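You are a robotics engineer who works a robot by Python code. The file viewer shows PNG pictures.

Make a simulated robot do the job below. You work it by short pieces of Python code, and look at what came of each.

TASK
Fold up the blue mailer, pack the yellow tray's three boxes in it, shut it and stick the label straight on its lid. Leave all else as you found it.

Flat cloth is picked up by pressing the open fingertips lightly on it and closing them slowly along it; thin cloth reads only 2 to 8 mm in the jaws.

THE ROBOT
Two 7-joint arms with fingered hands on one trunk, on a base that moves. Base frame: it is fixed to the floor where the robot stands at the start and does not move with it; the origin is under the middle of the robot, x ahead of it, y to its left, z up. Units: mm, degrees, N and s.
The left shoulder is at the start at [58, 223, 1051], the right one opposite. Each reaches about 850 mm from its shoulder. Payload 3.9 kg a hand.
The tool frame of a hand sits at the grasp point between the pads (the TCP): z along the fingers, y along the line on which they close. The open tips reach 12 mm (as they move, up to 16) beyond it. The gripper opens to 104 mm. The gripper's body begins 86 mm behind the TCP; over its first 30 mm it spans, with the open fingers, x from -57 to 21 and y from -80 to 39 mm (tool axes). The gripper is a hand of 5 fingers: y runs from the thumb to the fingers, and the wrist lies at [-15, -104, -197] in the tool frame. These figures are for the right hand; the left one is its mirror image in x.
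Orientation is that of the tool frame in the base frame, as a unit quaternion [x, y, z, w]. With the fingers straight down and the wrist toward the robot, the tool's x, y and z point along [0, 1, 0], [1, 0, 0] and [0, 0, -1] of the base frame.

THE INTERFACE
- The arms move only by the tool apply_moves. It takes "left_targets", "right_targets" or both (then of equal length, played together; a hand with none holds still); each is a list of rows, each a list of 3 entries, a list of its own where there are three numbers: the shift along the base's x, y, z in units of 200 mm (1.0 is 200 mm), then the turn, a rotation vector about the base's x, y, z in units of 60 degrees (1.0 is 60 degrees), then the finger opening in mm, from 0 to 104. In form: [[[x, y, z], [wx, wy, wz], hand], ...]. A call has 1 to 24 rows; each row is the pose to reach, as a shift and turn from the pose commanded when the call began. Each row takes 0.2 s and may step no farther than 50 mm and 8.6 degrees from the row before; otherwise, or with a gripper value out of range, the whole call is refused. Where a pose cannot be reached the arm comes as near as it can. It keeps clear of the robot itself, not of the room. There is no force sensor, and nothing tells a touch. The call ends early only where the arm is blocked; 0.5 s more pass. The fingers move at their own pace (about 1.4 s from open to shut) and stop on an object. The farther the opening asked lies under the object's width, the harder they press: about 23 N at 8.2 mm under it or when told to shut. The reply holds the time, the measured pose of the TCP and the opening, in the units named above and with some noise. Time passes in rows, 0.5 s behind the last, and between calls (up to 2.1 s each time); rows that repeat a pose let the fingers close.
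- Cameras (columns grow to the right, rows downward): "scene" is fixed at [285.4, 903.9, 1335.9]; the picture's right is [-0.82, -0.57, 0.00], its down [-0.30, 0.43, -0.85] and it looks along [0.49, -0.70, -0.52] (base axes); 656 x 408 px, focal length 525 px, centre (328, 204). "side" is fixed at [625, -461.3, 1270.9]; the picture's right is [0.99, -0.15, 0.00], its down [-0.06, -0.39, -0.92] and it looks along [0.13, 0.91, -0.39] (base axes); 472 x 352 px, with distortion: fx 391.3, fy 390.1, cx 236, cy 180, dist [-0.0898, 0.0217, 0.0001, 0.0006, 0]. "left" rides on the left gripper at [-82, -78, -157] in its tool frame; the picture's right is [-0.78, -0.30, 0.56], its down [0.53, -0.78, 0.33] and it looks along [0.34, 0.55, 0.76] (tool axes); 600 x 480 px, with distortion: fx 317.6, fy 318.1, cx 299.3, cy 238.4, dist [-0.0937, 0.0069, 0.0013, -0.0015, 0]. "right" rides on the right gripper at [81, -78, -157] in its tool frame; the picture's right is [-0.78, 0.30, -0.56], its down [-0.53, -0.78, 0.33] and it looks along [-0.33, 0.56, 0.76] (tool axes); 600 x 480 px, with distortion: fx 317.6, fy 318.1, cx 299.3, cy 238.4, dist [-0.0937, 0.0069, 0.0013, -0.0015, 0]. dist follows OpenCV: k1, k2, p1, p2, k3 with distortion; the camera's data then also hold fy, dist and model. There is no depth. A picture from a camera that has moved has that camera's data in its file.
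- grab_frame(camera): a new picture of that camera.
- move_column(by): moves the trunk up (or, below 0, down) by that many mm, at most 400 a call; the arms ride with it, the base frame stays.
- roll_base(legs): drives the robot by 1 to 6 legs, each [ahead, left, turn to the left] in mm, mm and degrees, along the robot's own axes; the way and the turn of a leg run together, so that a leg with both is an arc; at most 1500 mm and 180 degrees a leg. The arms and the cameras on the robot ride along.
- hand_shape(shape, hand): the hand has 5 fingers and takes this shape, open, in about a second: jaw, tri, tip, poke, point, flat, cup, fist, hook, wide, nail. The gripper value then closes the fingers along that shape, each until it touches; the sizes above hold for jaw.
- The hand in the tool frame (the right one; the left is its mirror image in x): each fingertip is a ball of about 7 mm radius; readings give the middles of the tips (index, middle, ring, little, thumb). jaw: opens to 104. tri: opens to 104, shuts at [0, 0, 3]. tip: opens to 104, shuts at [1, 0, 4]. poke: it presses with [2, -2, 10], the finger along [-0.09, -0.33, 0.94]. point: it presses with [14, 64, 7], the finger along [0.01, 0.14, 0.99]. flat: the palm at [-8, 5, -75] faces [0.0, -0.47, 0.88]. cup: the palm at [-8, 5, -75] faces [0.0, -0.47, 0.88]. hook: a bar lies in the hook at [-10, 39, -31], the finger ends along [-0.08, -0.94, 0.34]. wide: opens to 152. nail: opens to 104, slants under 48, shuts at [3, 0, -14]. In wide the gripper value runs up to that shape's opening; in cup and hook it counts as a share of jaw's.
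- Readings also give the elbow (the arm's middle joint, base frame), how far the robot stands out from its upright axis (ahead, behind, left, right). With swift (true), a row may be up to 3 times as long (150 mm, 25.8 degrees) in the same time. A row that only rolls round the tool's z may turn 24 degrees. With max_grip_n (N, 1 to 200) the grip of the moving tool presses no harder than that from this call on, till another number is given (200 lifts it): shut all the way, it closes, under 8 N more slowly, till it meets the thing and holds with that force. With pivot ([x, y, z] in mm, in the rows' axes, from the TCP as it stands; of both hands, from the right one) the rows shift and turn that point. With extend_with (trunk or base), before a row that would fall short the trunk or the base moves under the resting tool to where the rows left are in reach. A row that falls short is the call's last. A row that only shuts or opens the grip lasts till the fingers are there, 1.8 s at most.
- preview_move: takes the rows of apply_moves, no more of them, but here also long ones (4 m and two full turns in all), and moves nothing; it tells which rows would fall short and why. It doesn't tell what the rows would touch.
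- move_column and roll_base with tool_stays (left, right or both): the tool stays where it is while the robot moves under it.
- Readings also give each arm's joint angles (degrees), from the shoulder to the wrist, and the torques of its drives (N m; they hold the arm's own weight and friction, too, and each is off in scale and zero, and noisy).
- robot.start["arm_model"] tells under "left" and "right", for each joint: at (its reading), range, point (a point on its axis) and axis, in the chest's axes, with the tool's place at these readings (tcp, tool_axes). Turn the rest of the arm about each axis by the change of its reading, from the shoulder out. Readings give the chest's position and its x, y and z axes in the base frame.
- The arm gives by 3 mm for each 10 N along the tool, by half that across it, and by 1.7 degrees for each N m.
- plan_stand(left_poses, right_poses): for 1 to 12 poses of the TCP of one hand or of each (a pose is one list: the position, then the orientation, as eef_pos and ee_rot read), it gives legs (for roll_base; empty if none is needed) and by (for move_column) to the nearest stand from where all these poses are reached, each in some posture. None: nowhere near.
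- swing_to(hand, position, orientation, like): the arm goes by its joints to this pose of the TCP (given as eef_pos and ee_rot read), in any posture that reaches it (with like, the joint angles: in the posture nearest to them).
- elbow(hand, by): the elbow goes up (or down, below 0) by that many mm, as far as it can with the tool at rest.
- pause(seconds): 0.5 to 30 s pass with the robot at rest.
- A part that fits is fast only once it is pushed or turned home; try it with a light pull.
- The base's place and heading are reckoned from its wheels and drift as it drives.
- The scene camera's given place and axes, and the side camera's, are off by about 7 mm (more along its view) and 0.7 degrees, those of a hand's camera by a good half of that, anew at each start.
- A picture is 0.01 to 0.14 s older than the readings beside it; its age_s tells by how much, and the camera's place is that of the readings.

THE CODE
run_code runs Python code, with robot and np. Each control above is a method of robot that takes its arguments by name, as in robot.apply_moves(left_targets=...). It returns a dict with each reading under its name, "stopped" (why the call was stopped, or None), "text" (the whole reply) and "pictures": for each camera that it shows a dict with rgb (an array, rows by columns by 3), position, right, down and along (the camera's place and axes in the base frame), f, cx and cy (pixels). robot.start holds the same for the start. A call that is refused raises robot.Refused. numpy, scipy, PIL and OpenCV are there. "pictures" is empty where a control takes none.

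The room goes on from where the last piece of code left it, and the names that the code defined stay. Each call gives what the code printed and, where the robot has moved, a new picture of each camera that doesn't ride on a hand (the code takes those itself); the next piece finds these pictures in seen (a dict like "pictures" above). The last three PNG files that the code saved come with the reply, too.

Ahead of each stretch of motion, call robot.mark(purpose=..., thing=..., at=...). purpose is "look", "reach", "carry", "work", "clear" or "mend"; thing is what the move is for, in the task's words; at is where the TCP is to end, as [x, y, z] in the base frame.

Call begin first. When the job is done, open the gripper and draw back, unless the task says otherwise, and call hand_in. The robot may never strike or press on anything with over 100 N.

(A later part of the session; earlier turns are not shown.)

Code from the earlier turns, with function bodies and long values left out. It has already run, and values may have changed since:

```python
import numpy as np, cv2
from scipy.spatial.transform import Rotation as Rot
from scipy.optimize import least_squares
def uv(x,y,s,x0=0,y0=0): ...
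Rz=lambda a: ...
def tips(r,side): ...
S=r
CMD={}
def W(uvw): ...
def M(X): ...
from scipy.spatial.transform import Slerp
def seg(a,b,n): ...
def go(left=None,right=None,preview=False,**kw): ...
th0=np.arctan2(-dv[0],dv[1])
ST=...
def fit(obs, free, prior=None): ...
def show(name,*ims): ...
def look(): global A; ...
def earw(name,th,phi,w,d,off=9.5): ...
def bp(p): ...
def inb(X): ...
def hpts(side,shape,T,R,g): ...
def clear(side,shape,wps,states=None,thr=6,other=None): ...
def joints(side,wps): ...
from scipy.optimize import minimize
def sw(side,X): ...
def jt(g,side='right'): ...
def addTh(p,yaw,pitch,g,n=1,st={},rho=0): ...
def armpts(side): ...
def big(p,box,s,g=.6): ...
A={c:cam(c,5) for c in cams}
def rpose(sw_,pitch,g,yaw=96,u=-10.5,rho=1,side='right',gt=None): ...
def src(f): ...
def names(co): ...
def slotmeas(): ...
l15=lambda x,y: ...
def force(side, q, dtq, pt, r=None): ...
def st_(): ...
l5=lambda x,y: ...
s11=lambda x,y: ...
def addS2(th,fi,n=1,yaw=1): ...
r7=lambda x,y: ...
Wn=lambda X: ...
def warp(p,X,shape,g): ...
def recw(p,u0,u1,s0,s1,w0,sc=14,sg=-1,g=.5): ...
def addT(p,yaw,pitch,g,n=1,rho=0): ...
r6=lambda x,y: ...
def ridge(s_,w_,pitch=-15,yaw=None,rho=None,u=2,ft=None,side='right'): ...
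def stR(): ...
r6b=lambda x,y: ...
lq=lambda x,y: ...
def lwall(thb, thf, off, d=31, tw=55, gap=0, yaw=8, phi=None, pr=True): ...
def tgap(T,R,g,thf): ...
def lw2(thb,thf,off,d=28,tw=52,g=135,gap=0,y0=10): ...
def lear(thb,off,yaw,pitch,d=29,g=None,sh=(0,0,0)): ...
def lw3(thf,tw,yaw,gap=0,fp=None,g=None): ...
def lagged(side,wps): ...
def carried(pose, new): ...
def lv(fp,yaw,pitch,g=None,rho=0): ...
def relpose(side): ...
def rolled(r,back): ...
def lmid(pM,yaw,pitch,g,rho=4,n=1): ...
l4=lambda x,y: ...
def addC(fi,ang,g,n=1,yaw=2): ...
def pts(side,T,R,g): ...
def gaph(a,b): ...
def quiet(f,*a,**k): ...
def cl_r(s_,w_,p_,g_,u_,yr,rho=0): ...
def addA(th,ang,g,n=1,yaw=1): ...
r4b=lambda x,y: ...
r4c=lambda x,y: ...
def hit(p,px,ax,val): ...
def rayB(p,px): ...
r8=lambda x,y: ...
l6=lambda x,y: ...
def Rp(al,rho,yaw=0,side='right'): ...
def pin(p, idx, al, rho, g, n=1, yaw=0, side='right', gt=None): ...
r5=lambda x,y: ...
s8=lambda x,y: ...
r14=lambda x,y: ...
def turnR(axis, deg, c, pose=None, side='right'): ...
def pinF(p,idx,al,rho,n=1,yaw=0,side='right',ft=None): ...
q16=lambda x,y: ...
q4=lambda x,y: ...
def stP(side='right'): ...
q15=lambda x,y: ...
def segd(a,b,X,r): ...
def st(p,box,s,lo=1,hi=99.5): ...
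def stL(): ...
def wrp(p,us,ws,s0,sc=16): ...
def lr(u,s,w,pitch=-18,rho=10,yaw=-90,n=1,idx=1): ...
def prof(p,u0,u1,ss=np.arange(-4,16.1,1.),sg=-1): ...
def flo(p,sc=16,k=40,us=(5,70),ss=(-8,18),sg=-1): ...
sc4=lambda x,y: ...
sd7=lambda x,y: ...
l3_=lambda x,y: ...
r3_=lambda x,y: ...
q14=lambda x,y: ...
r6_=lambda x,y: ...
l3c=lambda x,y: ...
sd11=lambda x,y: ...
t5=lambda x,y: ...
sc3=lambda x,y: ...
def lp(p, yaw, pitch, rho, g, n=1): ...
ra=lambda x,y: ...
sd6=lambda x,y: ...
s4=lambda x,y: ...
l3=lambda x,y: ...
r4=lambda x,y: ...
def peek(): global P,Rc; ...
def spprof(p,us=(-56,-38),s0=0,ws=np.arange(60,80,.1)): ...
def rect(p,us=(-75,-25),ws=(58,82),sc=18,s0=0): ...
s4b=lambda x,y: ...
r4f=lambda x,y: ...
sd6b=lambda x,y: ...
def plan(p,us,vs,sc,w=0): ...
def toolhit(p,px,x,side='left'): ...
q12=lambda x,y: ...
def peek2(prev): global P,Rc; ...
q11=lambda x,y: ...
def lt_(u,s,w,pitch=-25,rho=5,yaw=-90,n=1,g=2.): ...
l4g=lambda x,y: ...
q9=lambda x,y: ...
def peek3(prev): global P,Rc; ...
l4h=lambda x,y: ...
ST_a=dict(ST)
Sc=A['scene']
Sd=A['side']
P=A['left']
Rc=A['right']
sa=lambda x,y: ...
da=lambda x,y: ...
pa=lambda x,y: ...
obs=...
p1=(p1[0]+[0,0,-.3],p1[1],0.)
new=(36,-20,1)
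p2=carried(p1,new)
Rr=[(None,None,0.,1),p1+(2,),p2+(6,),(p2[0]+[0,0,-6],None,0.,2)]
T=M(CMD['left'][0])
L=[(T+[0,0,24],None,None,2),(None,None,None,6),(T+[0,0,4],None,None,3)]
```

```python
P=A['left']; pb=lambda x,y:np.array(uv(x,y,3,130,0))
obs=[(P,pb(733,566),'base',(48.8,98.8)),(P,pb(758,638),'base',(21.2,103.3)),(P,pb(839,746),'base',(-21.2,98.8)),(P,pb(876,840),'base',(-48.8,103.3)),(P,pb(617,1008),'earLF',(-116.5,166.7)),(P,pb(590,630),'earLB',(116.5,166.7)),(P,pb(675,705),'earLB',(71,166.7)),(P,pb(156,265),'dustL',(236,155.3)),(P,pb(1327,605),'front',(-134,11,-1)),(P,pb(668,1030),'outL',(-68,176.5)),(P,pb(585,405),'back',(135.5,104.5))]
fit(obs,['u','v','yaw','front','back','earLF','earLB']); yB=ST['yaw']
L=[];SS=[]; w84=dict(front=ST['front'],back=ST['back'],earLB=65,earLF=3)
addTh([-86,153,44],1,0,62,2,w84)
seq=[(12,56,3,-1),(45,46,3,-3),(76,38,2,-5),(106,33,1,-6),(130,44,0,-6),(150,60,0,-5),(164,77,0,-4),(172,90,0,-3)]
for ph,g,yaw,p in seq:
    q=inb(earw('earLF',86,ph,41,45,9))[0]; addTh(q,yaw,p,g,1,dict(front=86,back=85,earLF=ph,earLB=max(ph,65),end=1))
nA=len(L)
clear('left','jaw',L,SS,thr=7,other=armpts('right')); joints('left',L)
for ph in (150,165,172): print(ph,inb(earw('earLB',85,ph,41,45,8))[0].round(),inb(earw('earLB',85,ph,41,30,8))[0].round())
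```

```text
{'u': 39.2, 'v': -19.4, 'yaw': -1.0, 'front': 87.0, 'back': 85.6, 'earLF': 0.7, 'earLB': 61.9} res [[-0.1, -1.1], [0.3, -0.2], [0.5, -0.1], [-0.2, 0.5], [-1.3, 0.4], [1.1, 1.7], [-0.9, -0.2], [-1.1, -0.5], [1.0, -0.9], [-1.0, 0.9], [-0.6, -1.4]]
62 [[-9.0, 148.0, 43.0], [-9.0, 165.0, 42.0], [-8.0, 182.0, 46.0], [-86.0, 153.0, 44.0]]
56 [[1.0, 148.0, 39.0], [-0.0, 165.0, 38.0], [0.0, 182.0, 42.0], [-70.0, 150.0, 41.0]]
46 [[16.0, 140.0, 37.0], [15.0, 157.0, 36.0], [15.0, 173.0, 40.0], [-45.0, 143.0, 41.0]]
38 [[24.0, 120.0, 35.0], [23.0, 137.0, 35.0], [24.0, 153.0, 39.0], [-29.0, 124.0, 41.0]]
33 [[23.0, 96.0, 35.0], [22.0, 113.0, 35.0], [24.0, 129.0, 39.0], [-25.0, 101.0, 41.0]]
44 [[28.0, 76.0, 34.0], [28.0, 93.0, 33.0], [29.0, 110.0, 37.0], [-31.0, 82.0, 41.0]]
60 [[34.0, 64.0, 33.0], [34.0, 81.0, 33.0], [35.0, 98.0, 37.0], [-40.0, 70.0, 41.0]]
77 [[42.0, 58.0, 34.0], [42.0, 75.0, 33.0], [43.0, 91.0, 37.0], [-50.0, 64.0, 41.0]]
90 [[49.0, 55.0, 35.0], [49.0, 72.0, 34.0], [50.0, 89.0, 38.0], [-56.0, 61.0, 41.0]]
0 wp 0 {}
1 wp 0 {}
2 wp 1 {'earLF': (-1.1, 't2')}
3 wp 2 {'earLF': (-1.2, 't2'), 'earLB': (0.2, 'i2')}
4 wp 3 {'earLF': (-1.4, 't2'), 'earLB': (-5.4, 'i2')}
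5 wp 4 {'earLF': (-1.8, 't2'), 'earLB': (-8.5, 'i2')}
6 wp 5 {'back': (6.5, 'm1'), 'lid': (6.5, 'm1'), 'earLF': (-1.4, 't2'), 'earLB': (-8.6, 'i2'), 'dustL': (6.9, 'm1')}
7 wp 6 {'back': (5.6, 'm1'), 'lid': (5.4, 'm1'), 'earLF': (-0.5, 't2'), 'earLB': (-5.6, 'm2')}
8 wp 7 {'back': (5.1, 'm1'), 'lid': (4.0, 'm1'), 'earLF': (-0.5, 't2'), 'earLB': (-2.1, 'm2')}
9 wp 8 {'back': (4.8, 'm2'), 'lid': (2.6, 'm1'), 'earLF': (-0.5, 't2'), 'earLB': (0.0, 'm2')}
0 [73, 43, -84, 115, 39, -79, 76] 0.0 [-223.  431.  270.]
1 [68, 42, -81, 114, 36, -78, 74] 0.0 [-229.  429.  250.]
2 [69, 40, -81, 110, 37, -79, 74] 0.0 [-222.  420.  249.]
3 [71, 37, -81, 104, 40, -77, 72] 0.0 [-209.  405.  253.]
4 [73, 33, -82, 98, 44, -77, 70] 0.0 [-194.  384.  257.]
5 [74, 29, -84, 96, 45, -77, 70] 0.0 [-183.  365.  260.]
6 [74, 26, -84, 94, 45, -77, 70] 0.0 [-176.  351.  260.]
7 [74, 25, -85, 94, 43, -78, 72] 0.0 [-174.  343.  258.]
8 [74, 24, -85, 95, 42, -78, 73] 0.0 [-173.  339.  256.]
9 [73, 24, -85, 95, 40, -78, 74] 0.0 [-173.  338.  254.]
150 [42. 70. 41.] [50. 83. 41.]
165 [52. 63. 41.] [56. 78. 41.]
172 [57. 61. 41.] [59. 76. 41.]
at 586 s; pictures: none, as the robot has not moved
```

```python
L=[];SS=[]
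addTh([-86,153,44],1,0,62,2,w84)
seq=[(12,56,3,-1,1),(45,46,3,-3,1),(76,38,2,-4,1),(106,33,1,-5,1),(130,44,0,-4,1),(150,61,0,-2,2),(163,79,0,0,2),(170,92,0,2,2)]
for ph,g,yaw,p,n in seq:
    q=inb(earw('earLF',86,ph,39,45,9))[0]; addTh(q,yaw,p,g,n,dict(front=86,back=85,earLF=ph,earLB=max(ph,65),end=1))
clear('left','jaw',L,SS,thr=5)
Lear=list(L)
robot.mark(purpose='work',thing='blue mailer: fold both left ears in',at=[float(x) for x in W(L[-1][0])])
go(left=L); ST.update(earLF=170,earLB=165); look(); stP(); print(inb(M(tips(S,'left'))).round(1).tolist())
show('l.png',big(A['left'],(130,0,600,450),3,g=.6))
```

```text
62 [[-9.0, 148.0, 43.0], [-9.0, 165.0, 42.0], [-8.0, 182.0, 46.0], [-86.0, 153.0, 44.0]]
56 [[1.0, 148.0, 37.0], [0.0, 165.0, 36.0], [0.0, 182.0, 40.0], [-70.0, 150.0, 39.0]]
46 [[16.0, 140.0, 35.0], [15.0, 157.0, 34.0], [15.0, 173.0, 38.0], [-45.0, 143.0, 39.0]]
38 [[24.0, 120.0, 34.0], [23.0, 137.0, 34.0], [24.0, 153.0, 38.0], [-29.0, 124.0, 39.0]]
33 [[23.0, 96.0, 34.0], [23.0, 113.0, 34.0], [24.0, 129.0, 37.0], [-25.0, 101.0, 39.0]]
44 [[28.0, 76.0, 34.0], [28.0, 93.0, 33.0], [30.0, 110.0, 37.0], [-30.0, 82.0, 39.0]]
61 [[36.0, 64.0, 35.0], [36.0, 81.0, 35.0], [37.0, 98.0, 39.0], [-40.0, 70.0, 39.0]]
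79 [[45.0, 58.0, 38.0], [45.0, 75.0, 37.0], [46.0, 92.0, 41.0], [-49.0, 64.0, 39.0]]
92 [[53.0, 56.0, 42.0], [53.0, 73.0, 41.0], [54.0, 90.0, 45.0], [-54.0, 62.0, 39.0]]
0 wp 0 {}
1 wp 0 {}
2 wp 1 {'earLF': (-1.1, 't2')}
3 wp 2 {'earLF': (-1.2, 't2'), 'earLB': (0.2, 'i2')}
4 wp 3 {'earLF': (-1.6, 't2'), 'earLB': (-5.4, 'i2')}
5 wp 4 {'earLF': (-2.2, 't2'), 'earLB': (-8.6, 'i2')}
6 wp 5 {'earLF': (-2.2, 't2'), 'earLB': (-8.6, 'i2')}
7 wp 6 {'earLB': (-1.9, 'm2')}
8 wp 6 {'earLF': (-1.3, 't2'), 'earLB': (-4.6, 'i2')}
9 wp 7 {'earLF': (4.1, 't2'), 'earLB': (0.6, 'm2')}
10 wp 7 {'earLF': (-0.5, 't2'), 'earLB': (-0.9, 'm2')}
11 wp 8 {'lid': (4.6, 'm1'), 'earLF': (2.2, 't2'), 'earLB': (1.8, 'm2')}
12 wp 8 {'lid': (4.3, 'm1'), 'earLF': (-0.5, 't2'), 'earLB': (0.2, 'm2')}
left tcp [40.66 41.87 44.21] err [ 0.51 -0.48  1.21] 1.0deg g 91.5 q [ 79.  25. -92.  98.  39. -75.  80.] tq [18.89, -0.4, 7.31, 0.69, -0.75, 0.24, -0.15]
   tips [[96.2, 34.1, 41.0], [90.3, 52.0, 40.2], [94.7, 68.9, 43.3], [91.0, 82.1, 60.7], [-15.2, 42.3, 39.8]]
right tcp [  15.77 -124.82   24.41] err [1.85 1.36 4.66] 0.5deg g 3.2 q [ 50.  45. -56.  95.  94. -54. -87.] tq [9.5, 5.13, 2.96, 2.95, -0.15, -0.27, 0.13]
   tips [[9.0, -115.2, 18.9], [24.7, -115.0, 26.4], [37.7, -113.6, 39.1], [42.9, -112.8, 57.1], [20.0, -132.8, 22.0]]
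  >> left joints allow a turn about the tool's z of: [150.0, -130.0]
[[-28.6, 10.7, 19.9], [-12.9, 11.1, 27.4], [0.1, 12.7, 40.1], [5.3, 13.7, 58.1], [-17.3, -6.7, 23.0]] [[6.2, 10.9, 3.5], [-10.7, 6.8, 4.3], [-28.2, 4.9, -0.3], [-41.8, 5.1, -13.2], [-0.4, -9.0, 2.5]]
F (array([1.4, 0.7, 7.4]), array([ 0.2, -0.2,  0.1, -0.4,  0.1, -0.2, -0.2]))
[[56.0, 54.5, 41.0], [49.9, 72.2, 40.2], [53.9, 89.2, 43.3], [50.0, 102.4, 60.7], [-55.4, 60.8, 39.8]]
at 589 s; pictures: scene, side, a.png, b.png, l.png
```

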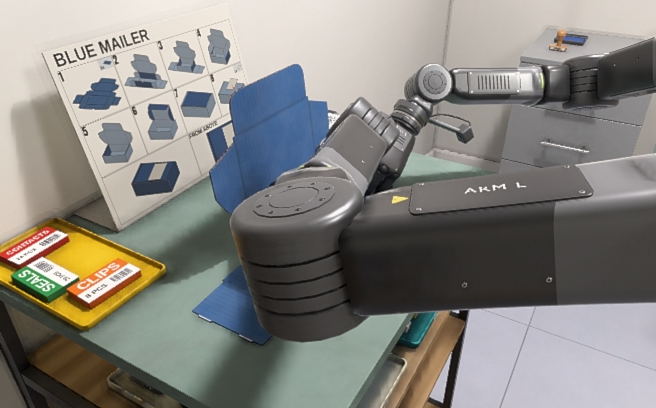

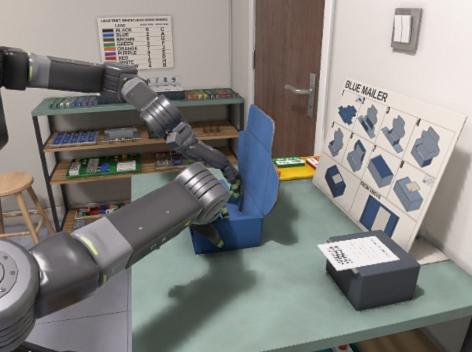

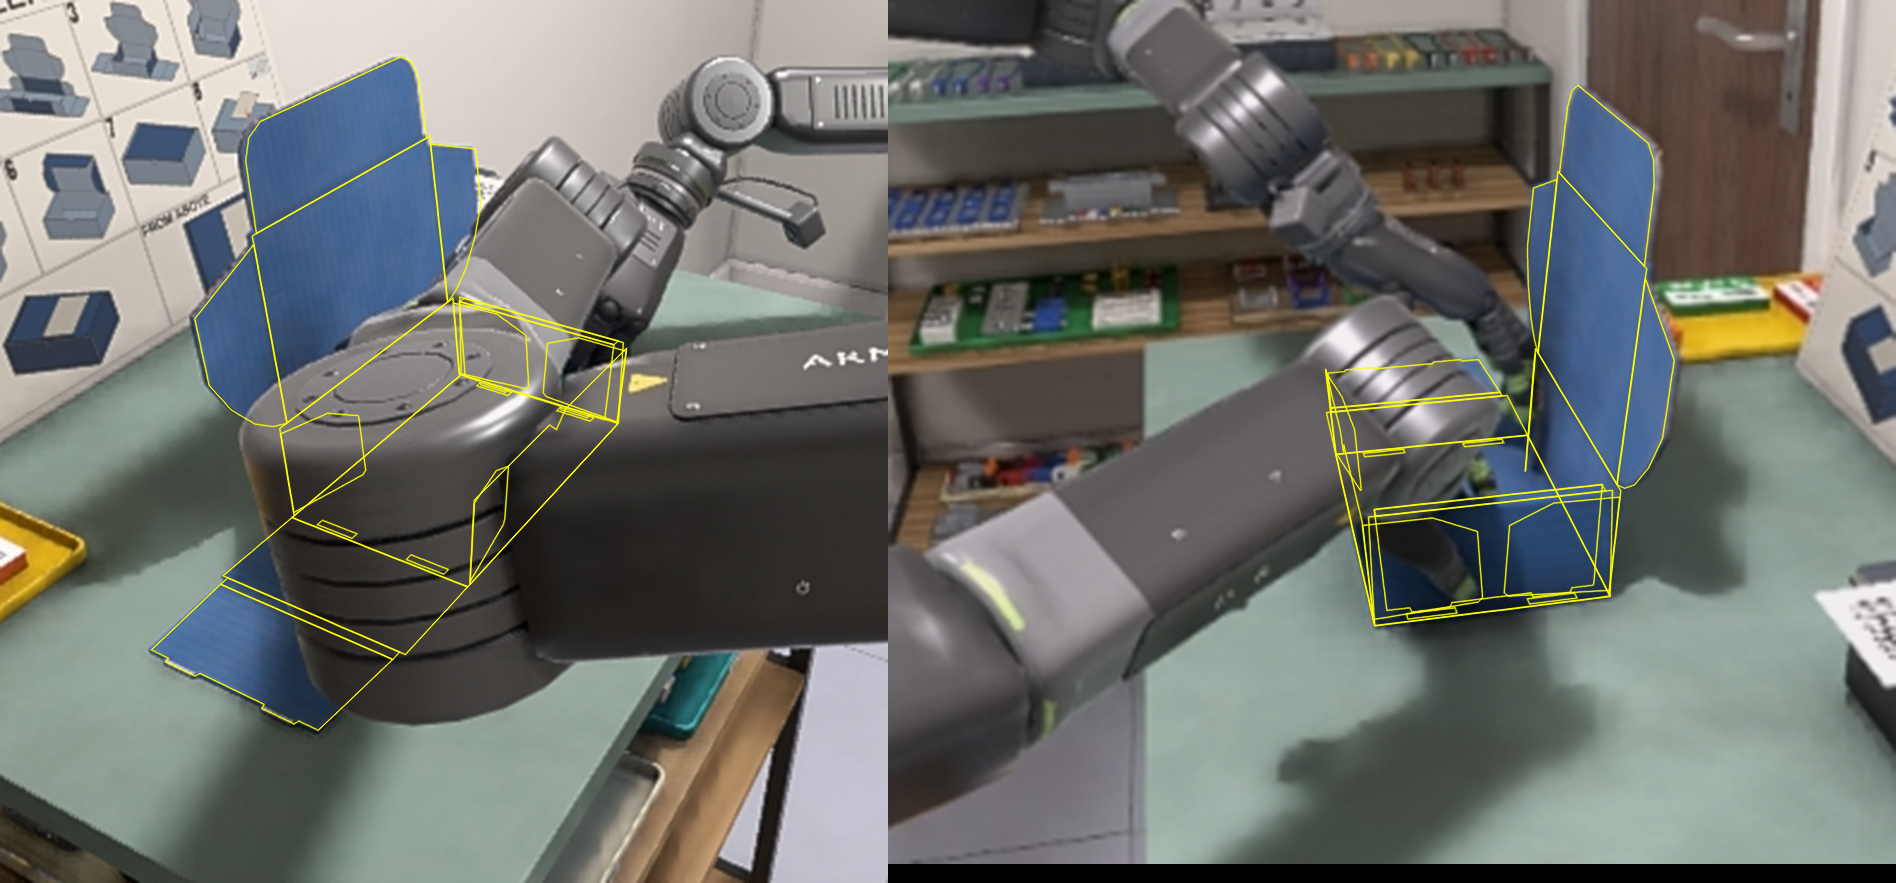

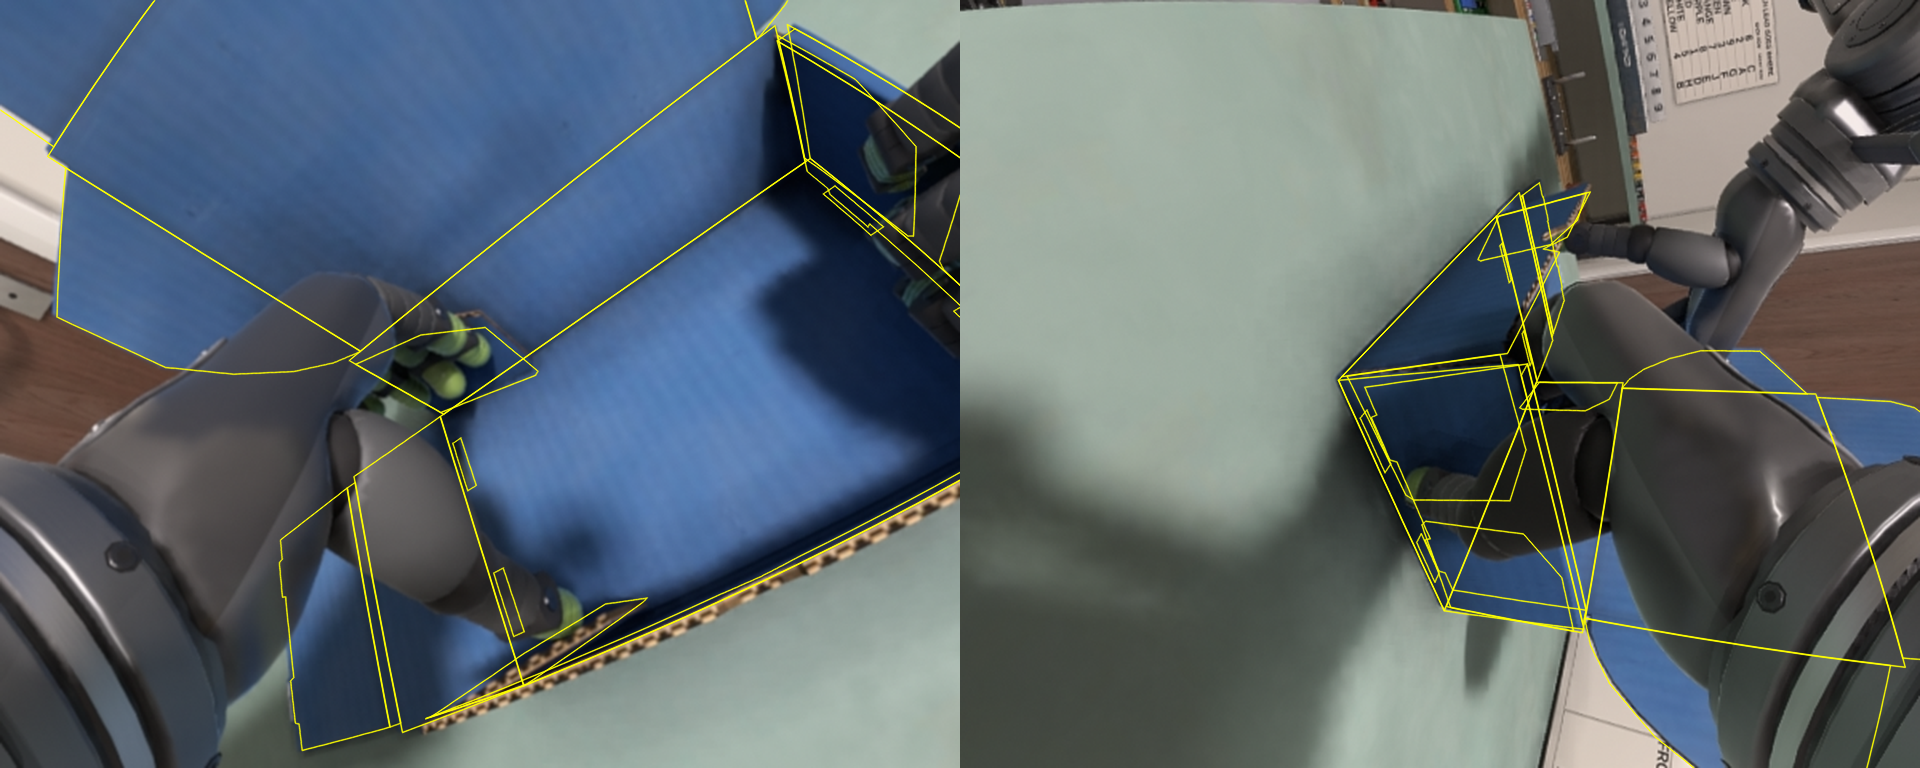

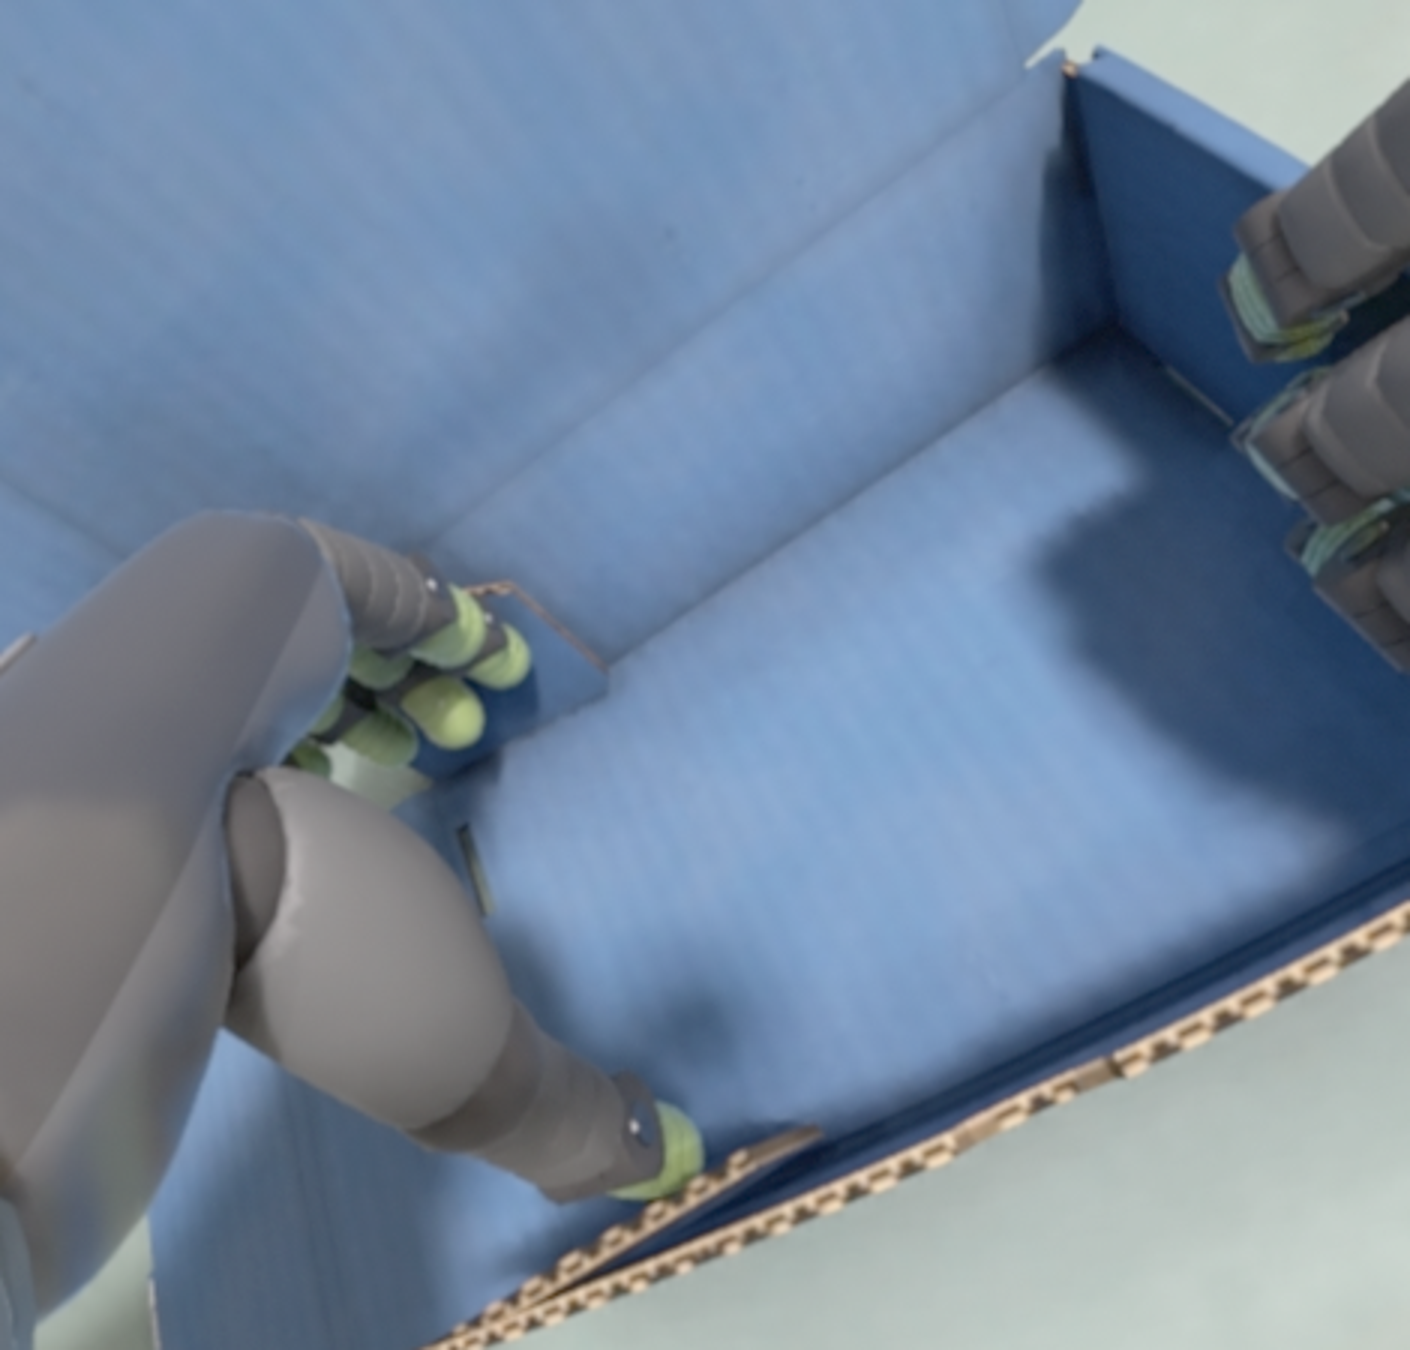

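```python
def chain2(x):
    a=np.radians(np.cumsum(x)); d=np.c_[-np.cos(a),np.sin(a)]*np.array([69.5,6,67.5])[:,None]; return np.vstack([[0,0],np.cumsum(d,0)])
def sim2(side,poses,x0=(8,0,0),mx=(0,0,0),sub=6,k=200):
    x=np.array(x0,float); mx=np.array(mx,float); prev=poses[0]
    for i,p in enumerate(poses):
        for T,R,g in seg((W(prev[0]),prev[1],prev[2]),(W(p[0]),p[1],p[2]),sub):
            X,r_,n_=hpts(side,'jaw',M(T),R,g); kk=(n_!='cam')&(n_!='wrist')&(abs(inb(X)[:,0])<72); Q=sw(side,X[kk]); rr=r_[kk]; nn=n_[kk]
            def pen(x):
                C=chain2(x); o=[]
                for a,b in zip(C[:-1],C[1:]):
                    e=b-a; t=np.clip((Q-a)@e/(e@e),0,1); o.append(rr+1.2-np.linalg.norm(Q-a-t[:,None]*e,axis=1))
                return np.array(o)
            def E(x):
                o=np.maximum(pen(x),0).max(1); rest=.6*np.maximum(mx,0)
                el=np.where(x>mx,.5*.4*np.radians(x)**2+.5*np.radians(.4*mx)**2-.5*.4*np.radians(mx)**2,.5*np.radians(x-rest)**2)
                return k*el.sum()+.5*2e5*np.radians(max(x[0]-91,0))**2+.5*3*(o**2).sum()
            x=minimize(E,x,method='Powell',bounds=[(a-9,a+9) for a in x],options=dict(xtol=.05,ftol=1e-5)).x; mx=np.maximum(mx,x)
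        o=pen(x); prev=p; low=(X[:,2]-r_); 
        print(i,'g%d'%p[2],x.round().astype(int).tolist(),'tip',chain2(x)[3].round().tolist(),[(['out','sp','in'][j],str(nn[o[j].argmax()]),round(o[j].max()*3,1),Q[o[j].argmax()].round().tolist()) for j in range(3) if o[j].max()>0],'low',round(low.min()),n_[low.argmin()])
import io,contextlib
def qp(*a,**k):
    with contextlib.redirect_stdout(io.StringIO()): return pin(*a,**k)
def fp_(p,al,rho,g,n=1,idx=0): return qp(p,idx,al,rho,g,n,side='left')
RO_=[fp_([-28,-158,16],40,-15,4),fp_([-28,-133,16],40,-15,4),fp_([-28,-126,40],42,-15,4),fp_([-28,-110,68],44,-15,10),fp_([-28,-82,90],46,-15,25),fp_([-28,-50,104],48,-15,42),fp_([-28,-15,108],48,-15,50),fp_([-28,15,105],46,-15,48),fp_([-28,36,92],38,-15,44),fp_([-28,42,74],24,-17,39),fp_([-28,38,56],13,-20,33),fp_([-28,29,43],8,-24,24),fp_([-28,19,36],6,-28,14),fp_([-28,14,34],6,-30,8)]
for p in RO_:
    X=p[0]+jt(p[2],'left')@(Rz(th0).T@p[1]).T; print(np.c_[inb(X)[:,0],sw('left',X)].round().astype(int).tolist())
sim2('left',RO_,x0=(14,0,0),mx=(20,0,0))
```

```text
[[-28, -158, 16], [-12, -161, 19], [3, -165, 26], [14, -174, 39], [-22, -174, 6]]
[[-28, -133, 16], [-12, -136, 19], [3, -140, 26], [14, -149, 39], [-22, -149, 6]]
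[[-28, -126, 40], [-12, -129, 43], [3, -134, 50], [14, -143, 63], [-22, -142, 29]]
[[-28, -110, 68], [-12, -113, 71], [3, -118, 78], [14, -128, 90], [-22, -130, 52]]
[[-28, -82, 90], [-12, -85, 93], [3, -90, 99], [14, -102, 112], [-22, -112, 63]]
[[-28, -50, 104], [-11, -53, 107], [3, -58, 113], [14, -72, 125], [-22, -90, 63]]
[[-28, -15, 108], [-11, -18, 111], [3, -23, 117], [14, -37, 129], [-22, -60, 61]]
[[-28, 15, 105], [-11, 12, 108], [3, 7, 114], [14, -7, 127], [-22, -31, 61]]
[[-28, 36, 92], [-11, 34, 95], [3, 29, 102], [14, 18, 117], [-22, -12, 58]]
[[-28, 42, 74], [-12, 40, 78], [3, 38, 86], [13, 30, 103], [-23, -8, 55]]
[[-28, 38, 56], [-12, 37, 61], [2, 36, 71], [11, 32, 89], [-23, -9, 48]]
[[-28, 29, 43], [-12, 28, 50], [1, 28, 60], [9, 26, 78], [-23, -10, 41]]
[[-28, 19, 36], [-13, 18, 44], [-1, 18, 55], [7, 17, 73], [-23, -10, 37]]
[[-28, 14, 34], [-13, 13, 42], [-1, 13, 54], [5, 13, 72], [-23, -9, 35]]
0 g4 [12, 0, 0] tip [-140.0, 30.0] [] low -3 t2
1 g4 [21, 10, 9] tip [-122.0, 71.0] [('in', 'm1', np.float64(0.2), [-130.0, 64.0])] low -3 t2
2 g4 [20, 14, 13] tip [-116.0, 77.0] [('in', 'm2', np.float64(0.3), [-125.0, 77.0])] low 21 t2
3 g10 [25, 17, 16] tip [-104.0, 90.0] [('in', 'm2', np.float64(0.3), [-112.0, 88.0])] low 44 t2
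4 g25 [33, 23, 21] tip [-78.0, 108.0] [('in', 'm2', np.float64(0.5), [-86.0, 110.0])] low 54 t2
5 g42 [49, 25, 23] tip [-40.0, 125.0] [('in', 'i2', np.float64(0.7), [-50.0, 104.0])] low 55 t2
6 g50 [52, 40, 36] tip [-0.0, 114.0] [('in', 'i2', np.float64(0.9), [-15.0, 108.0])] low 53 t2
7 g48 [71, 39, 36] tip [35.0, 109.0] [('out', 't2', np.float64(0.5), [-31.0, 61.0]), ('sp', 't2', np.float64(0.1), [-31.0, 61.0]), ('in', 'i2', np.float64(0.9), [15.0, 105.0])] low 53 t2
8 g44 [86, 41, 38] tip [65.0, 92.0] [('out', 't2', np.float64(0.9), [-12.0, 58.0]), ('in', 'i2', np.float64(1.1), [36.0, 92.0])] low 49 t2
9 g39 [90, 53, 48] tip [71.0, 61.0] [('out', 't2', np.float64(1.4), [-8.0, 55.0]), ('in', 'i2', np.float64(1.8), [42.0, 74.0])] low 46 t2
10 g33 [88, 66, 62] tip [58.0, 32.0] [('out', 't2', np.float64(2.6), [-9.0, 48.0]), ('in', 'i2', np.float64(2.3), [38.0, 56.0])] low 40 t2
11 g24 [86, 76, 73] tip [39.0, 15.0] [('out', 't2', np.float64(4.0), [-10.0, 41.0]), ('in', 'i2', np.float64(2.6), [29.0, 43.0])] low 32 t2
12 g14 [85, 84, 82] tip [21.0, 6.0] [('out', 't2', np.float64(5.1), [-10.0, 37.0]), ('in', 'i2', np.float64(3.0), [19.0, 36.0])] low 28 i2
13 g8 [86, 88, 87] tip [12.0, 3.0] [('out', 't2', np.float64(5.9), [-9.0, 35.0]), ('in', 'i2', np.float64(3.2), [14.0, 34.0])] low 26 i2
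at 589 s; pictures: none, as the robot has not moved
```

```python
def sp2(th,fi,rho,n=1,u=-22,side='left'):
    # thumb and index tips at (s,w)
    def mk(x):
        p=qp([u,th[0],th[1]],4,x[0],rho,x[1],n,side=side); X=p[0]+jt(p[2],side)@(Rz(th0).T@p[1]).T; return p,sw(side,X)[0]
    d=np.subtract(fi,th); x=least_squares(lambda x:mk(x)[1]-fi,[np.degrees(np.arctan2(d[1],d[0])),np.hypot(*d)-15]).x
    return mk(x)[0]
RO_=[fp_([-28,-160,25],53,-12,5),fp_([-28,-112,25],53,-12,5),fp_([-28,-104,52],53,-12,8),sp2((-104,47),(-84,78),-12),sp2((-80,50),(-50,96),-12),sp2((-52,49),(-18,101),-12),sp2((-27,53),(11,100),-12),sp2((-12,53),(30,91),-12),sp2((-9,51),(37,76),-14),sp2((-9,47),(35,59),-17),sp2((-9,42),(28,46),-21),sp2((-9,37),(20,38),-26),sp2((-8.5,33),(15,33),-31)]
for p in RO_:
    X=p[0]+jt(p[2],'left')@(Rz(th0).T@p[1]).T; print(round(p[2]),np.c_[inb(X)[:,0],sw('left',X)].round().astype(int).tolist())
sim2('left',RO_[1:],x0=(24,3,3),mx=(24,3,3))
```

```text
5 [[-28, -160, 25], [-11, -163, 27], [4, -168, 32], [16, -179, 43], [-22, -174, 10]]
5 [[-28, -112, 25], [-11, -115, 27], [4, -120, 32], [16, -131, 43], [-22, -126, 10]]
8 [[-28, -104, 52], [-11, -107, 54], [4, -112, 59], [16, -123, 70], [-22, -120, 35]]
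22 [[-28, -84, 78], [-11, -87, 80], [4, -93, 84], [16, -106, 93], [-22, -104, 47]]
40 [[-28, -50, 96], [-11, -53, 98], [4, -58, 102], [16, -73, 111], [-22, -80, 50]]
47 [[-28, -18, 101], [-11, -21, 103], [4, -26, 107], [16, -42, 116], [-22, -52, 49]]
45 [[-28, 11, 100], [-11, 9, 102], [4, 3, 107], [16, -11, 118], [-22, -27, 53]]
42 [[-28, 30, 91], [-11, 28, 93], [4, 23, 99], [16, 11, 112], [-22, -12, 53]]
37 [[-28, 37, 76], [-11, 35, 79], [4, 32, 86], [15, 23, 102], [-22, -9, 51]]
31 [[-27, 35, 59], [-11, 33, 63], [3, 32, 72], [14, 26, 89], [-22, -9, 47]]
22 [[-27, 28, 46], [-11, 27, 52], [2, 26, 61], [12, 24, 79], [-22, -9, 42]]
14 [[-27, 20, 38], [-12, 19, 45], [1, 18, 56], [9, 17, 74], [-22, -9, 37]]
8 [[-27, 15, 33], [-12, 14, 42], [0, 13, 53], [6, 11, 72], [-22, -8, 33]]
0 g5 [17, -19, 3] tip [-140.0, 21.0] [('in', 't2', np.float64(11.2), [-143.0, 16.0])] low 2 t2
1 g8 [16, 3, 8] tip [-133.0, 51.0] [('in', 't2', np.float64(0.0), [-120.0, 35.0])] low 26 t2
2 g21 [22, 8, 10] tip [-121.0, 73.0] [('in', 't2', np.float64(0.2), [-104.0, 47.0])] low 17 wrist
3 g39 [33, 9, 10] tip [-105.0, 95.0] [('in', 't2', np.float64(0.5), [-80.0, 50.0])] low 33 wrist
4 g47 [50, 5, 7] tip [-79.0, 118.0] [('out', 't2', np.float64(0.5), [-52.0, 49.0]), ('sp', 't2', np.float64(0.5), [-52.0, 49.0])] low 36 wrist
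5 g45 [71, -2, 1] tip [-49.0, 134.0] [('out', 't2', np.float64(2.5), [-27.0, 53.0]), ('in', 'i1', np.float64(4.1), [-48.0, 144.0])] low 44 t2
6 g41 [84, -1, -6] tip [-24.0, 141.0] [('out', 't2', np.float64(7.6), [-12.0, 53.0]), ('in', 'i1', np.float64(16.6), [-20.0, 144.0])] low 44 t2
7 g37 [86, -7, -8] tip [-28.0, 139.0] [('out', 't2', np.float64(10.3), [-9.0, 51.0]), ('in', 'palm', np.float64(30.2), [-30.0, 145.0])] low 42 t2
8 g30 [90, -18, -13] tip [-37.0, 133.0] [('in', 'palm', np.float64(8.6), [-33.0, 147.0])] low 39 t2
9 g22 [90, -19, -11] tip [-35.0, 134.0] [('in', 'palm', np.float64(19.4), [-32.0, 146.0])] low 34 t2
10 g13 [90, -15, -19] tip [-39.0, 131.0] [('in', 't1', np.float64(19.2), [-45.0, 119.0])] low 28 t2
11 g8 [87, -14, -21] tip [-47.0, 128.0] [('out', 't2', np.float64(5.2), [-8.0, 33.0]), ('in', 'palm', np.float64(18.0), [-34.0, 133.0])] low 25 t2
at 589 s; pictures: none, as the robot has not moved
```

```python
sim2('left',RO_[1:],x0=(32,12,12),mx=(24,10,10))
```

```text
0 g5 [24, 12, 11] tip [-114.0, 82.0] [('in', 'm1', np.float64(0.3), [-119.0, 72.0])] low 2 t2
1 g8 [25, 17, 16] tip [-102.0, 92.0] [('in', 'm2', np.float64(0.5), [-111.0, 94.0])] low 26 t2
2 g21 [33, 19, 17] tip [-86.0, 106.0] [('in', 'i2', np.float64(0.4), [-84.0, 78.0])] low 17 wrist
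3 g39 [51, 24, 20] tip [-39.0, 127.0] [('in', 'i2', np.float64(0.7), [-50.0, 96.0])] low 33 wrist
4 g47 [60, 36, 31] tip [6.0, 120.0] [('in', 'i2', np.float64(1.2), [-18.0, 101.0])] low 36 wrist
5 g45 [71, 40, 37] tip [37.0, 107.0] [('out', 't2', np.float64(0.5), [-27.0, 53.0]), ('in', 'i2', np.float64(1.1), [11.0, 100.0])] low 44 t2
6 g41 [86, 41, 37] tip [64.0, 93.0] [('out', 't2', np.float64(0.8), [-12.0, 53.0]), ('in', 'i2', np.float64(1.4), [30.0, 91.0])] low 44 t2
7 g37 [89, 53, 47] tip [70.0, 64.0] [('out', 't2', np.float64(1.4), [-9.0, 51.0]), ('in', 'i2', np.float64(2.0), [37.0, 76.0])] low 42 t2
8 g30 [88, 66, 61] tip [59.0, 33.0] [('out', 't2', np.float64(2.8), [-9.0, 47.0]), ('in', 'i2', np.float64(2.5), [35.0, 59.0])] low 39 t2
9 g22 [88, 76, 73] tip [40.0, 15.0] [('out', 't2', np.float64(4.4), [-9.0, 42.0]), ('in', 'i2', np.float64(2.9), [28.0, 46.0])] low 34 t2
10 g13 [87, 85, 80] tip [23.0, 6.0] [('out', 't2', np.float64(5.6), [-9.0, 37.0]), ('in', 'i2', np.float64(3.2), [20.0, 38.0])] low 28 t2
11 g8 [86, 88, 86] tip [13.0, 3.0] [('out', 't2', np.float64(6.9), [-8.0, 33.0]), ('in', 'i2', np.float64(3.5), [15.0, 33.0])] low 25 t2
at 589 s; pictures: none, as the robot has not moved
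```

```python
L=[];SS=[]
for ph,g,yaw,p,n in [(150,61,0,-2,2),(128,42,0,-4,1),(104,31,0,-4,1)]:
    q=inb(earw('earLF',86,ph,40,45,9))[0]; addTh(q,yaw,p,g,n,dict(earLF=ph,earLB=ph,end=1))
addTh([-30,135,58],-8,0,26,1); SS[-1]=dict(earLF=100,earLB=100,end=1)
e2=fp_([-28,-157,25],53,-12,5)
Rm=Slerp([0,1],Rot.from_matrix([L[-1][1],e2[1]]))
L+=[(bp([-28,205,84]),Rm(.42).as_matrix(),10.,5),(bp([-26,268,70]),Rm(.85).as_matrix(),5.,5),e2[:3]+(3,)]; SS+=[dict(earLF=100,earLB=100)]*3
p0=(M(CMD['right'][0])+[0,0,5],CMD['right'][1])
Rr=[(None,None,0.,10),p0+(0.,1)]+[turnR([1,0,0],a,[0,-108,-2],p0)+(0.,2) for a in (6,12,18)]
clear('left','jaw',L,SS,thr=10); joints('left',L); go(left=L,right=Rr,preview=True)
```

```text
61 [[35.0, 64.0, 36.0], [35.0, 81.0, 36.0], [37.0, 98.0, 40.0], [-40.0, 70.0, 40.0]]
42 [[27.0, 78.0, 35.0], [27.0, 95.0, 35.0], [28.0, 111.0, 39.0], [-30.0, 84.0, 40.0]]
31 [[21.0, 96.0, 36.0], [21.0, 113.0, 35.0], [22.0, 130.0, 39.0], [-25.0, 102.0, 40.0]]
26 [[10.0, 123.0, 57.0], [12.0, 140.0, 57.0], [15.0, 156.0, 61.0], [-30.0, 135.0, 58.0]]
0 wp 0 {'back': (7.8, 'm2'), 'lid': (4.2, 'm1'), 'earLF': (-9.5, 't2'), 'earLB': (-7.8, 'i2')}
1 wp 0 {'back': (7.3, 'm1'), 'lid': (6.0, 'm1'), 'earLF': (-2.1, 't2'), 'earLB': (-4.8, 'i2')}
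2 wp 1 {'back': (7.7, 'm1'), 'lid': (7.7, 'm1'), 'earLF': (-2.7, 't2'), 'earLB': (-8.6, 'i2'), 'dustL': (7.8, 'm1')}
3 wp 2 {'earLF': (-2.5, 't2'), 'earLB': (-8.8, 'i2')}
4 wp 3 {'earLB': (2.8, 'i2')}
5 wp 3 {}
6 wp 4 {}
7 wp 4 {}
8 wp 4 {}
9 wp 4 {}
10 wp 4 {}
11 wp 5 {}
12 wp 5 {}
13 wp 5 {}
14 wp 5 {}
15 wp 5 {}
16 wp 6 {}
17 wp 6 {}
18 wp 6 {'table': (3.9, 't2')}
0 [72, 25, -84, 98, 36, -78, 75] 0.0 [-177.  345.  249.]
1 [73, 26, -84, 97, 39, -78, 73] 0.0 [-177.  346.  250.]
2 [73, 27, -84, 97, 42, -77, 71] 0.0 [-179.  355.  254.]
3 [73, 30, -83, 98, 42, -77, 70] 0.0 [-187.  370.  254.]
4 [71, 34, -81, 102, 41, -75, 65] 0.0 [-199.  391.  253.]
5 [70, 38, -78, 106, 41, -72, 60] 0.0 [-213.  410.  252.]
6 [64, 44, -72, 109, 40, -65, 53] 0.0 [-241.  436.  238.]
7 [58, 49, -66, 112, 41, -57, 45] 0.0 [-270.  458.  229.]
8 [53, 54, -61, 112, 46, -47, 35] 0.0 [-298.  477.  226.]
9 [49, 58, -58, 111, 56, -37, 22] 0.0 [-322.  492.  230.]
10 [46, 62, -56, 109, 73, -28, 2] 0.0 [-340.  504.  238.]
11 [32, 59, -39, 104, 94, -31, -29] 0.0 [-360.  496.  202.]
12 [19, 42, -11, 98, 96, -52, -48] 0.0 [-374.  440.  122.]
13 [19, 33, 0, 91, 98, -67, -61] 0.0 [-365.  402.   94.]
14 [22, 31, 2, 82, 104, -75, -72] 0.0 [-351.  392.   93.]
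15 [26, 31, 2, 72, 110, -83, -82] 0.0 [-333.  391.  101.]
16 [29, 30, 1, 64, 112, -88, -90] 0.0 [-320.  386.  105.]
17 [32, 29, -2, 54, 114, -93, -98] 0.0 [-302.  381.  113.]
18 [38, 28, -4, 41, 114, -100, -108] 0.0 [-278.  374.  126.]
19 rows: every row is in reach
left fingertips at the last pose, as now bent (base frame): [[663.0, 543.0, 883.0], [680.0, 549.0, 881.0], [695.0, 554.0, 888.0], [704.0, 571.0, 897.0], [663.0, 612.0, 797.0]]
right fingertips at the last pose, as now bent (base frame): [[684.0, 201.0, 844.0], [699.0, 200.0, 851.0], [712.0, 199.0, 863.0], [718.0, 195.0, 881.0], [696.0, 185.0, 841.0]]
at 589 s; pictures: scene, side
```

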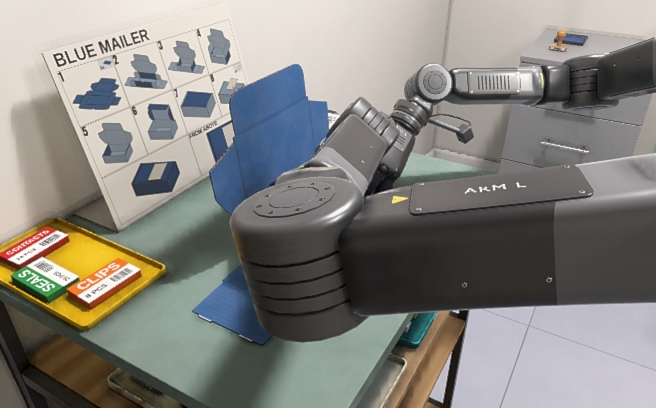

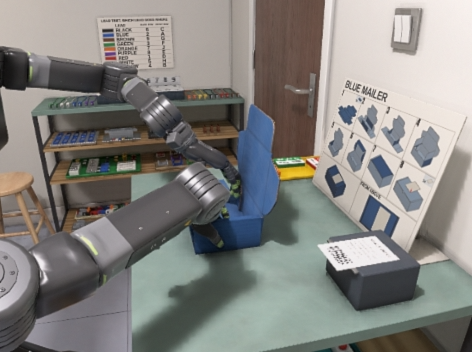

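```python
robot.mark(purpose='reach',thing='blue mailer left side flap (under its tip, the box tipped by the right hand)',at=[float(x) for x in W(L[-1][0])])
STf=dict(ST,earLF=100,earLB=98)
go(left=L,right=Rr); ST.update(earLF=100,earLB=98,roll=15,w=27,v=STf['v']-4); look(); stP()
show('l.png',big(A['left'],(130,0,600,450),3,g=.6))
```

```text
left tcp [ 20.33 256.18  20.41] err [-0.63  1.41  0.92] 0.6deg g 5.0 q [  72.   44. -121.   44.   28.   87.   41.] tq [17.31, 3.76, 4.23, -1.53, 0.86, 0.9, -0.18]
   tips [[15.4, 245.7, 25.0], [31.6, 247.7, 27.5], [47.2, 254.1, 31.4], [59.8, 264.0, 43.8], [21.3, 259.9, 11.3]]
right tcp [  14.09 -134.01   25.21] err [0.3  0.48 1.52] 0.3deg g 3.1 q [  38.   45.  -45.   88.  116.  -54. -109.] tq [10.58, 5.74, 4.6, 4.88, 0.41, 0.39, 0.1]
   tips [[9.0, -122.6, 22.9], [23.9, -125.3, 30.9], [35.9, -127.8, 42.6], [41.0, -132.0, 60.7], [20.0, -140.9, 20.1]]
  >> left joints allow a turn about the tool's z of: [360.0, -90.0]
  >> right joints allow a turn about the tool's z of: [110.0, -220.0]
[[-28.5, 9.6, 22.9], [-13.6, 9.3, 31.3], [-1.5, 10.2, 43.1], [3.7, 10.9, 61.7], [-17.2, -8.5, 24.9]] [[4.7, 10.9, 4.5], [-11.9, 6.7, 4.1], [-28.2, 4.9, -0.3], [-42.1, 5.8, -13.6], [-1.6, -9.6, 3.5]]
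F (array([4.6, 2. , 1.6]), array([-0.6,  0.3, -0. ,  0.2,  0.3,  0.3, -0.2]))
at 594 s; pictures: scene, side, a.png, b.png, l.png
```

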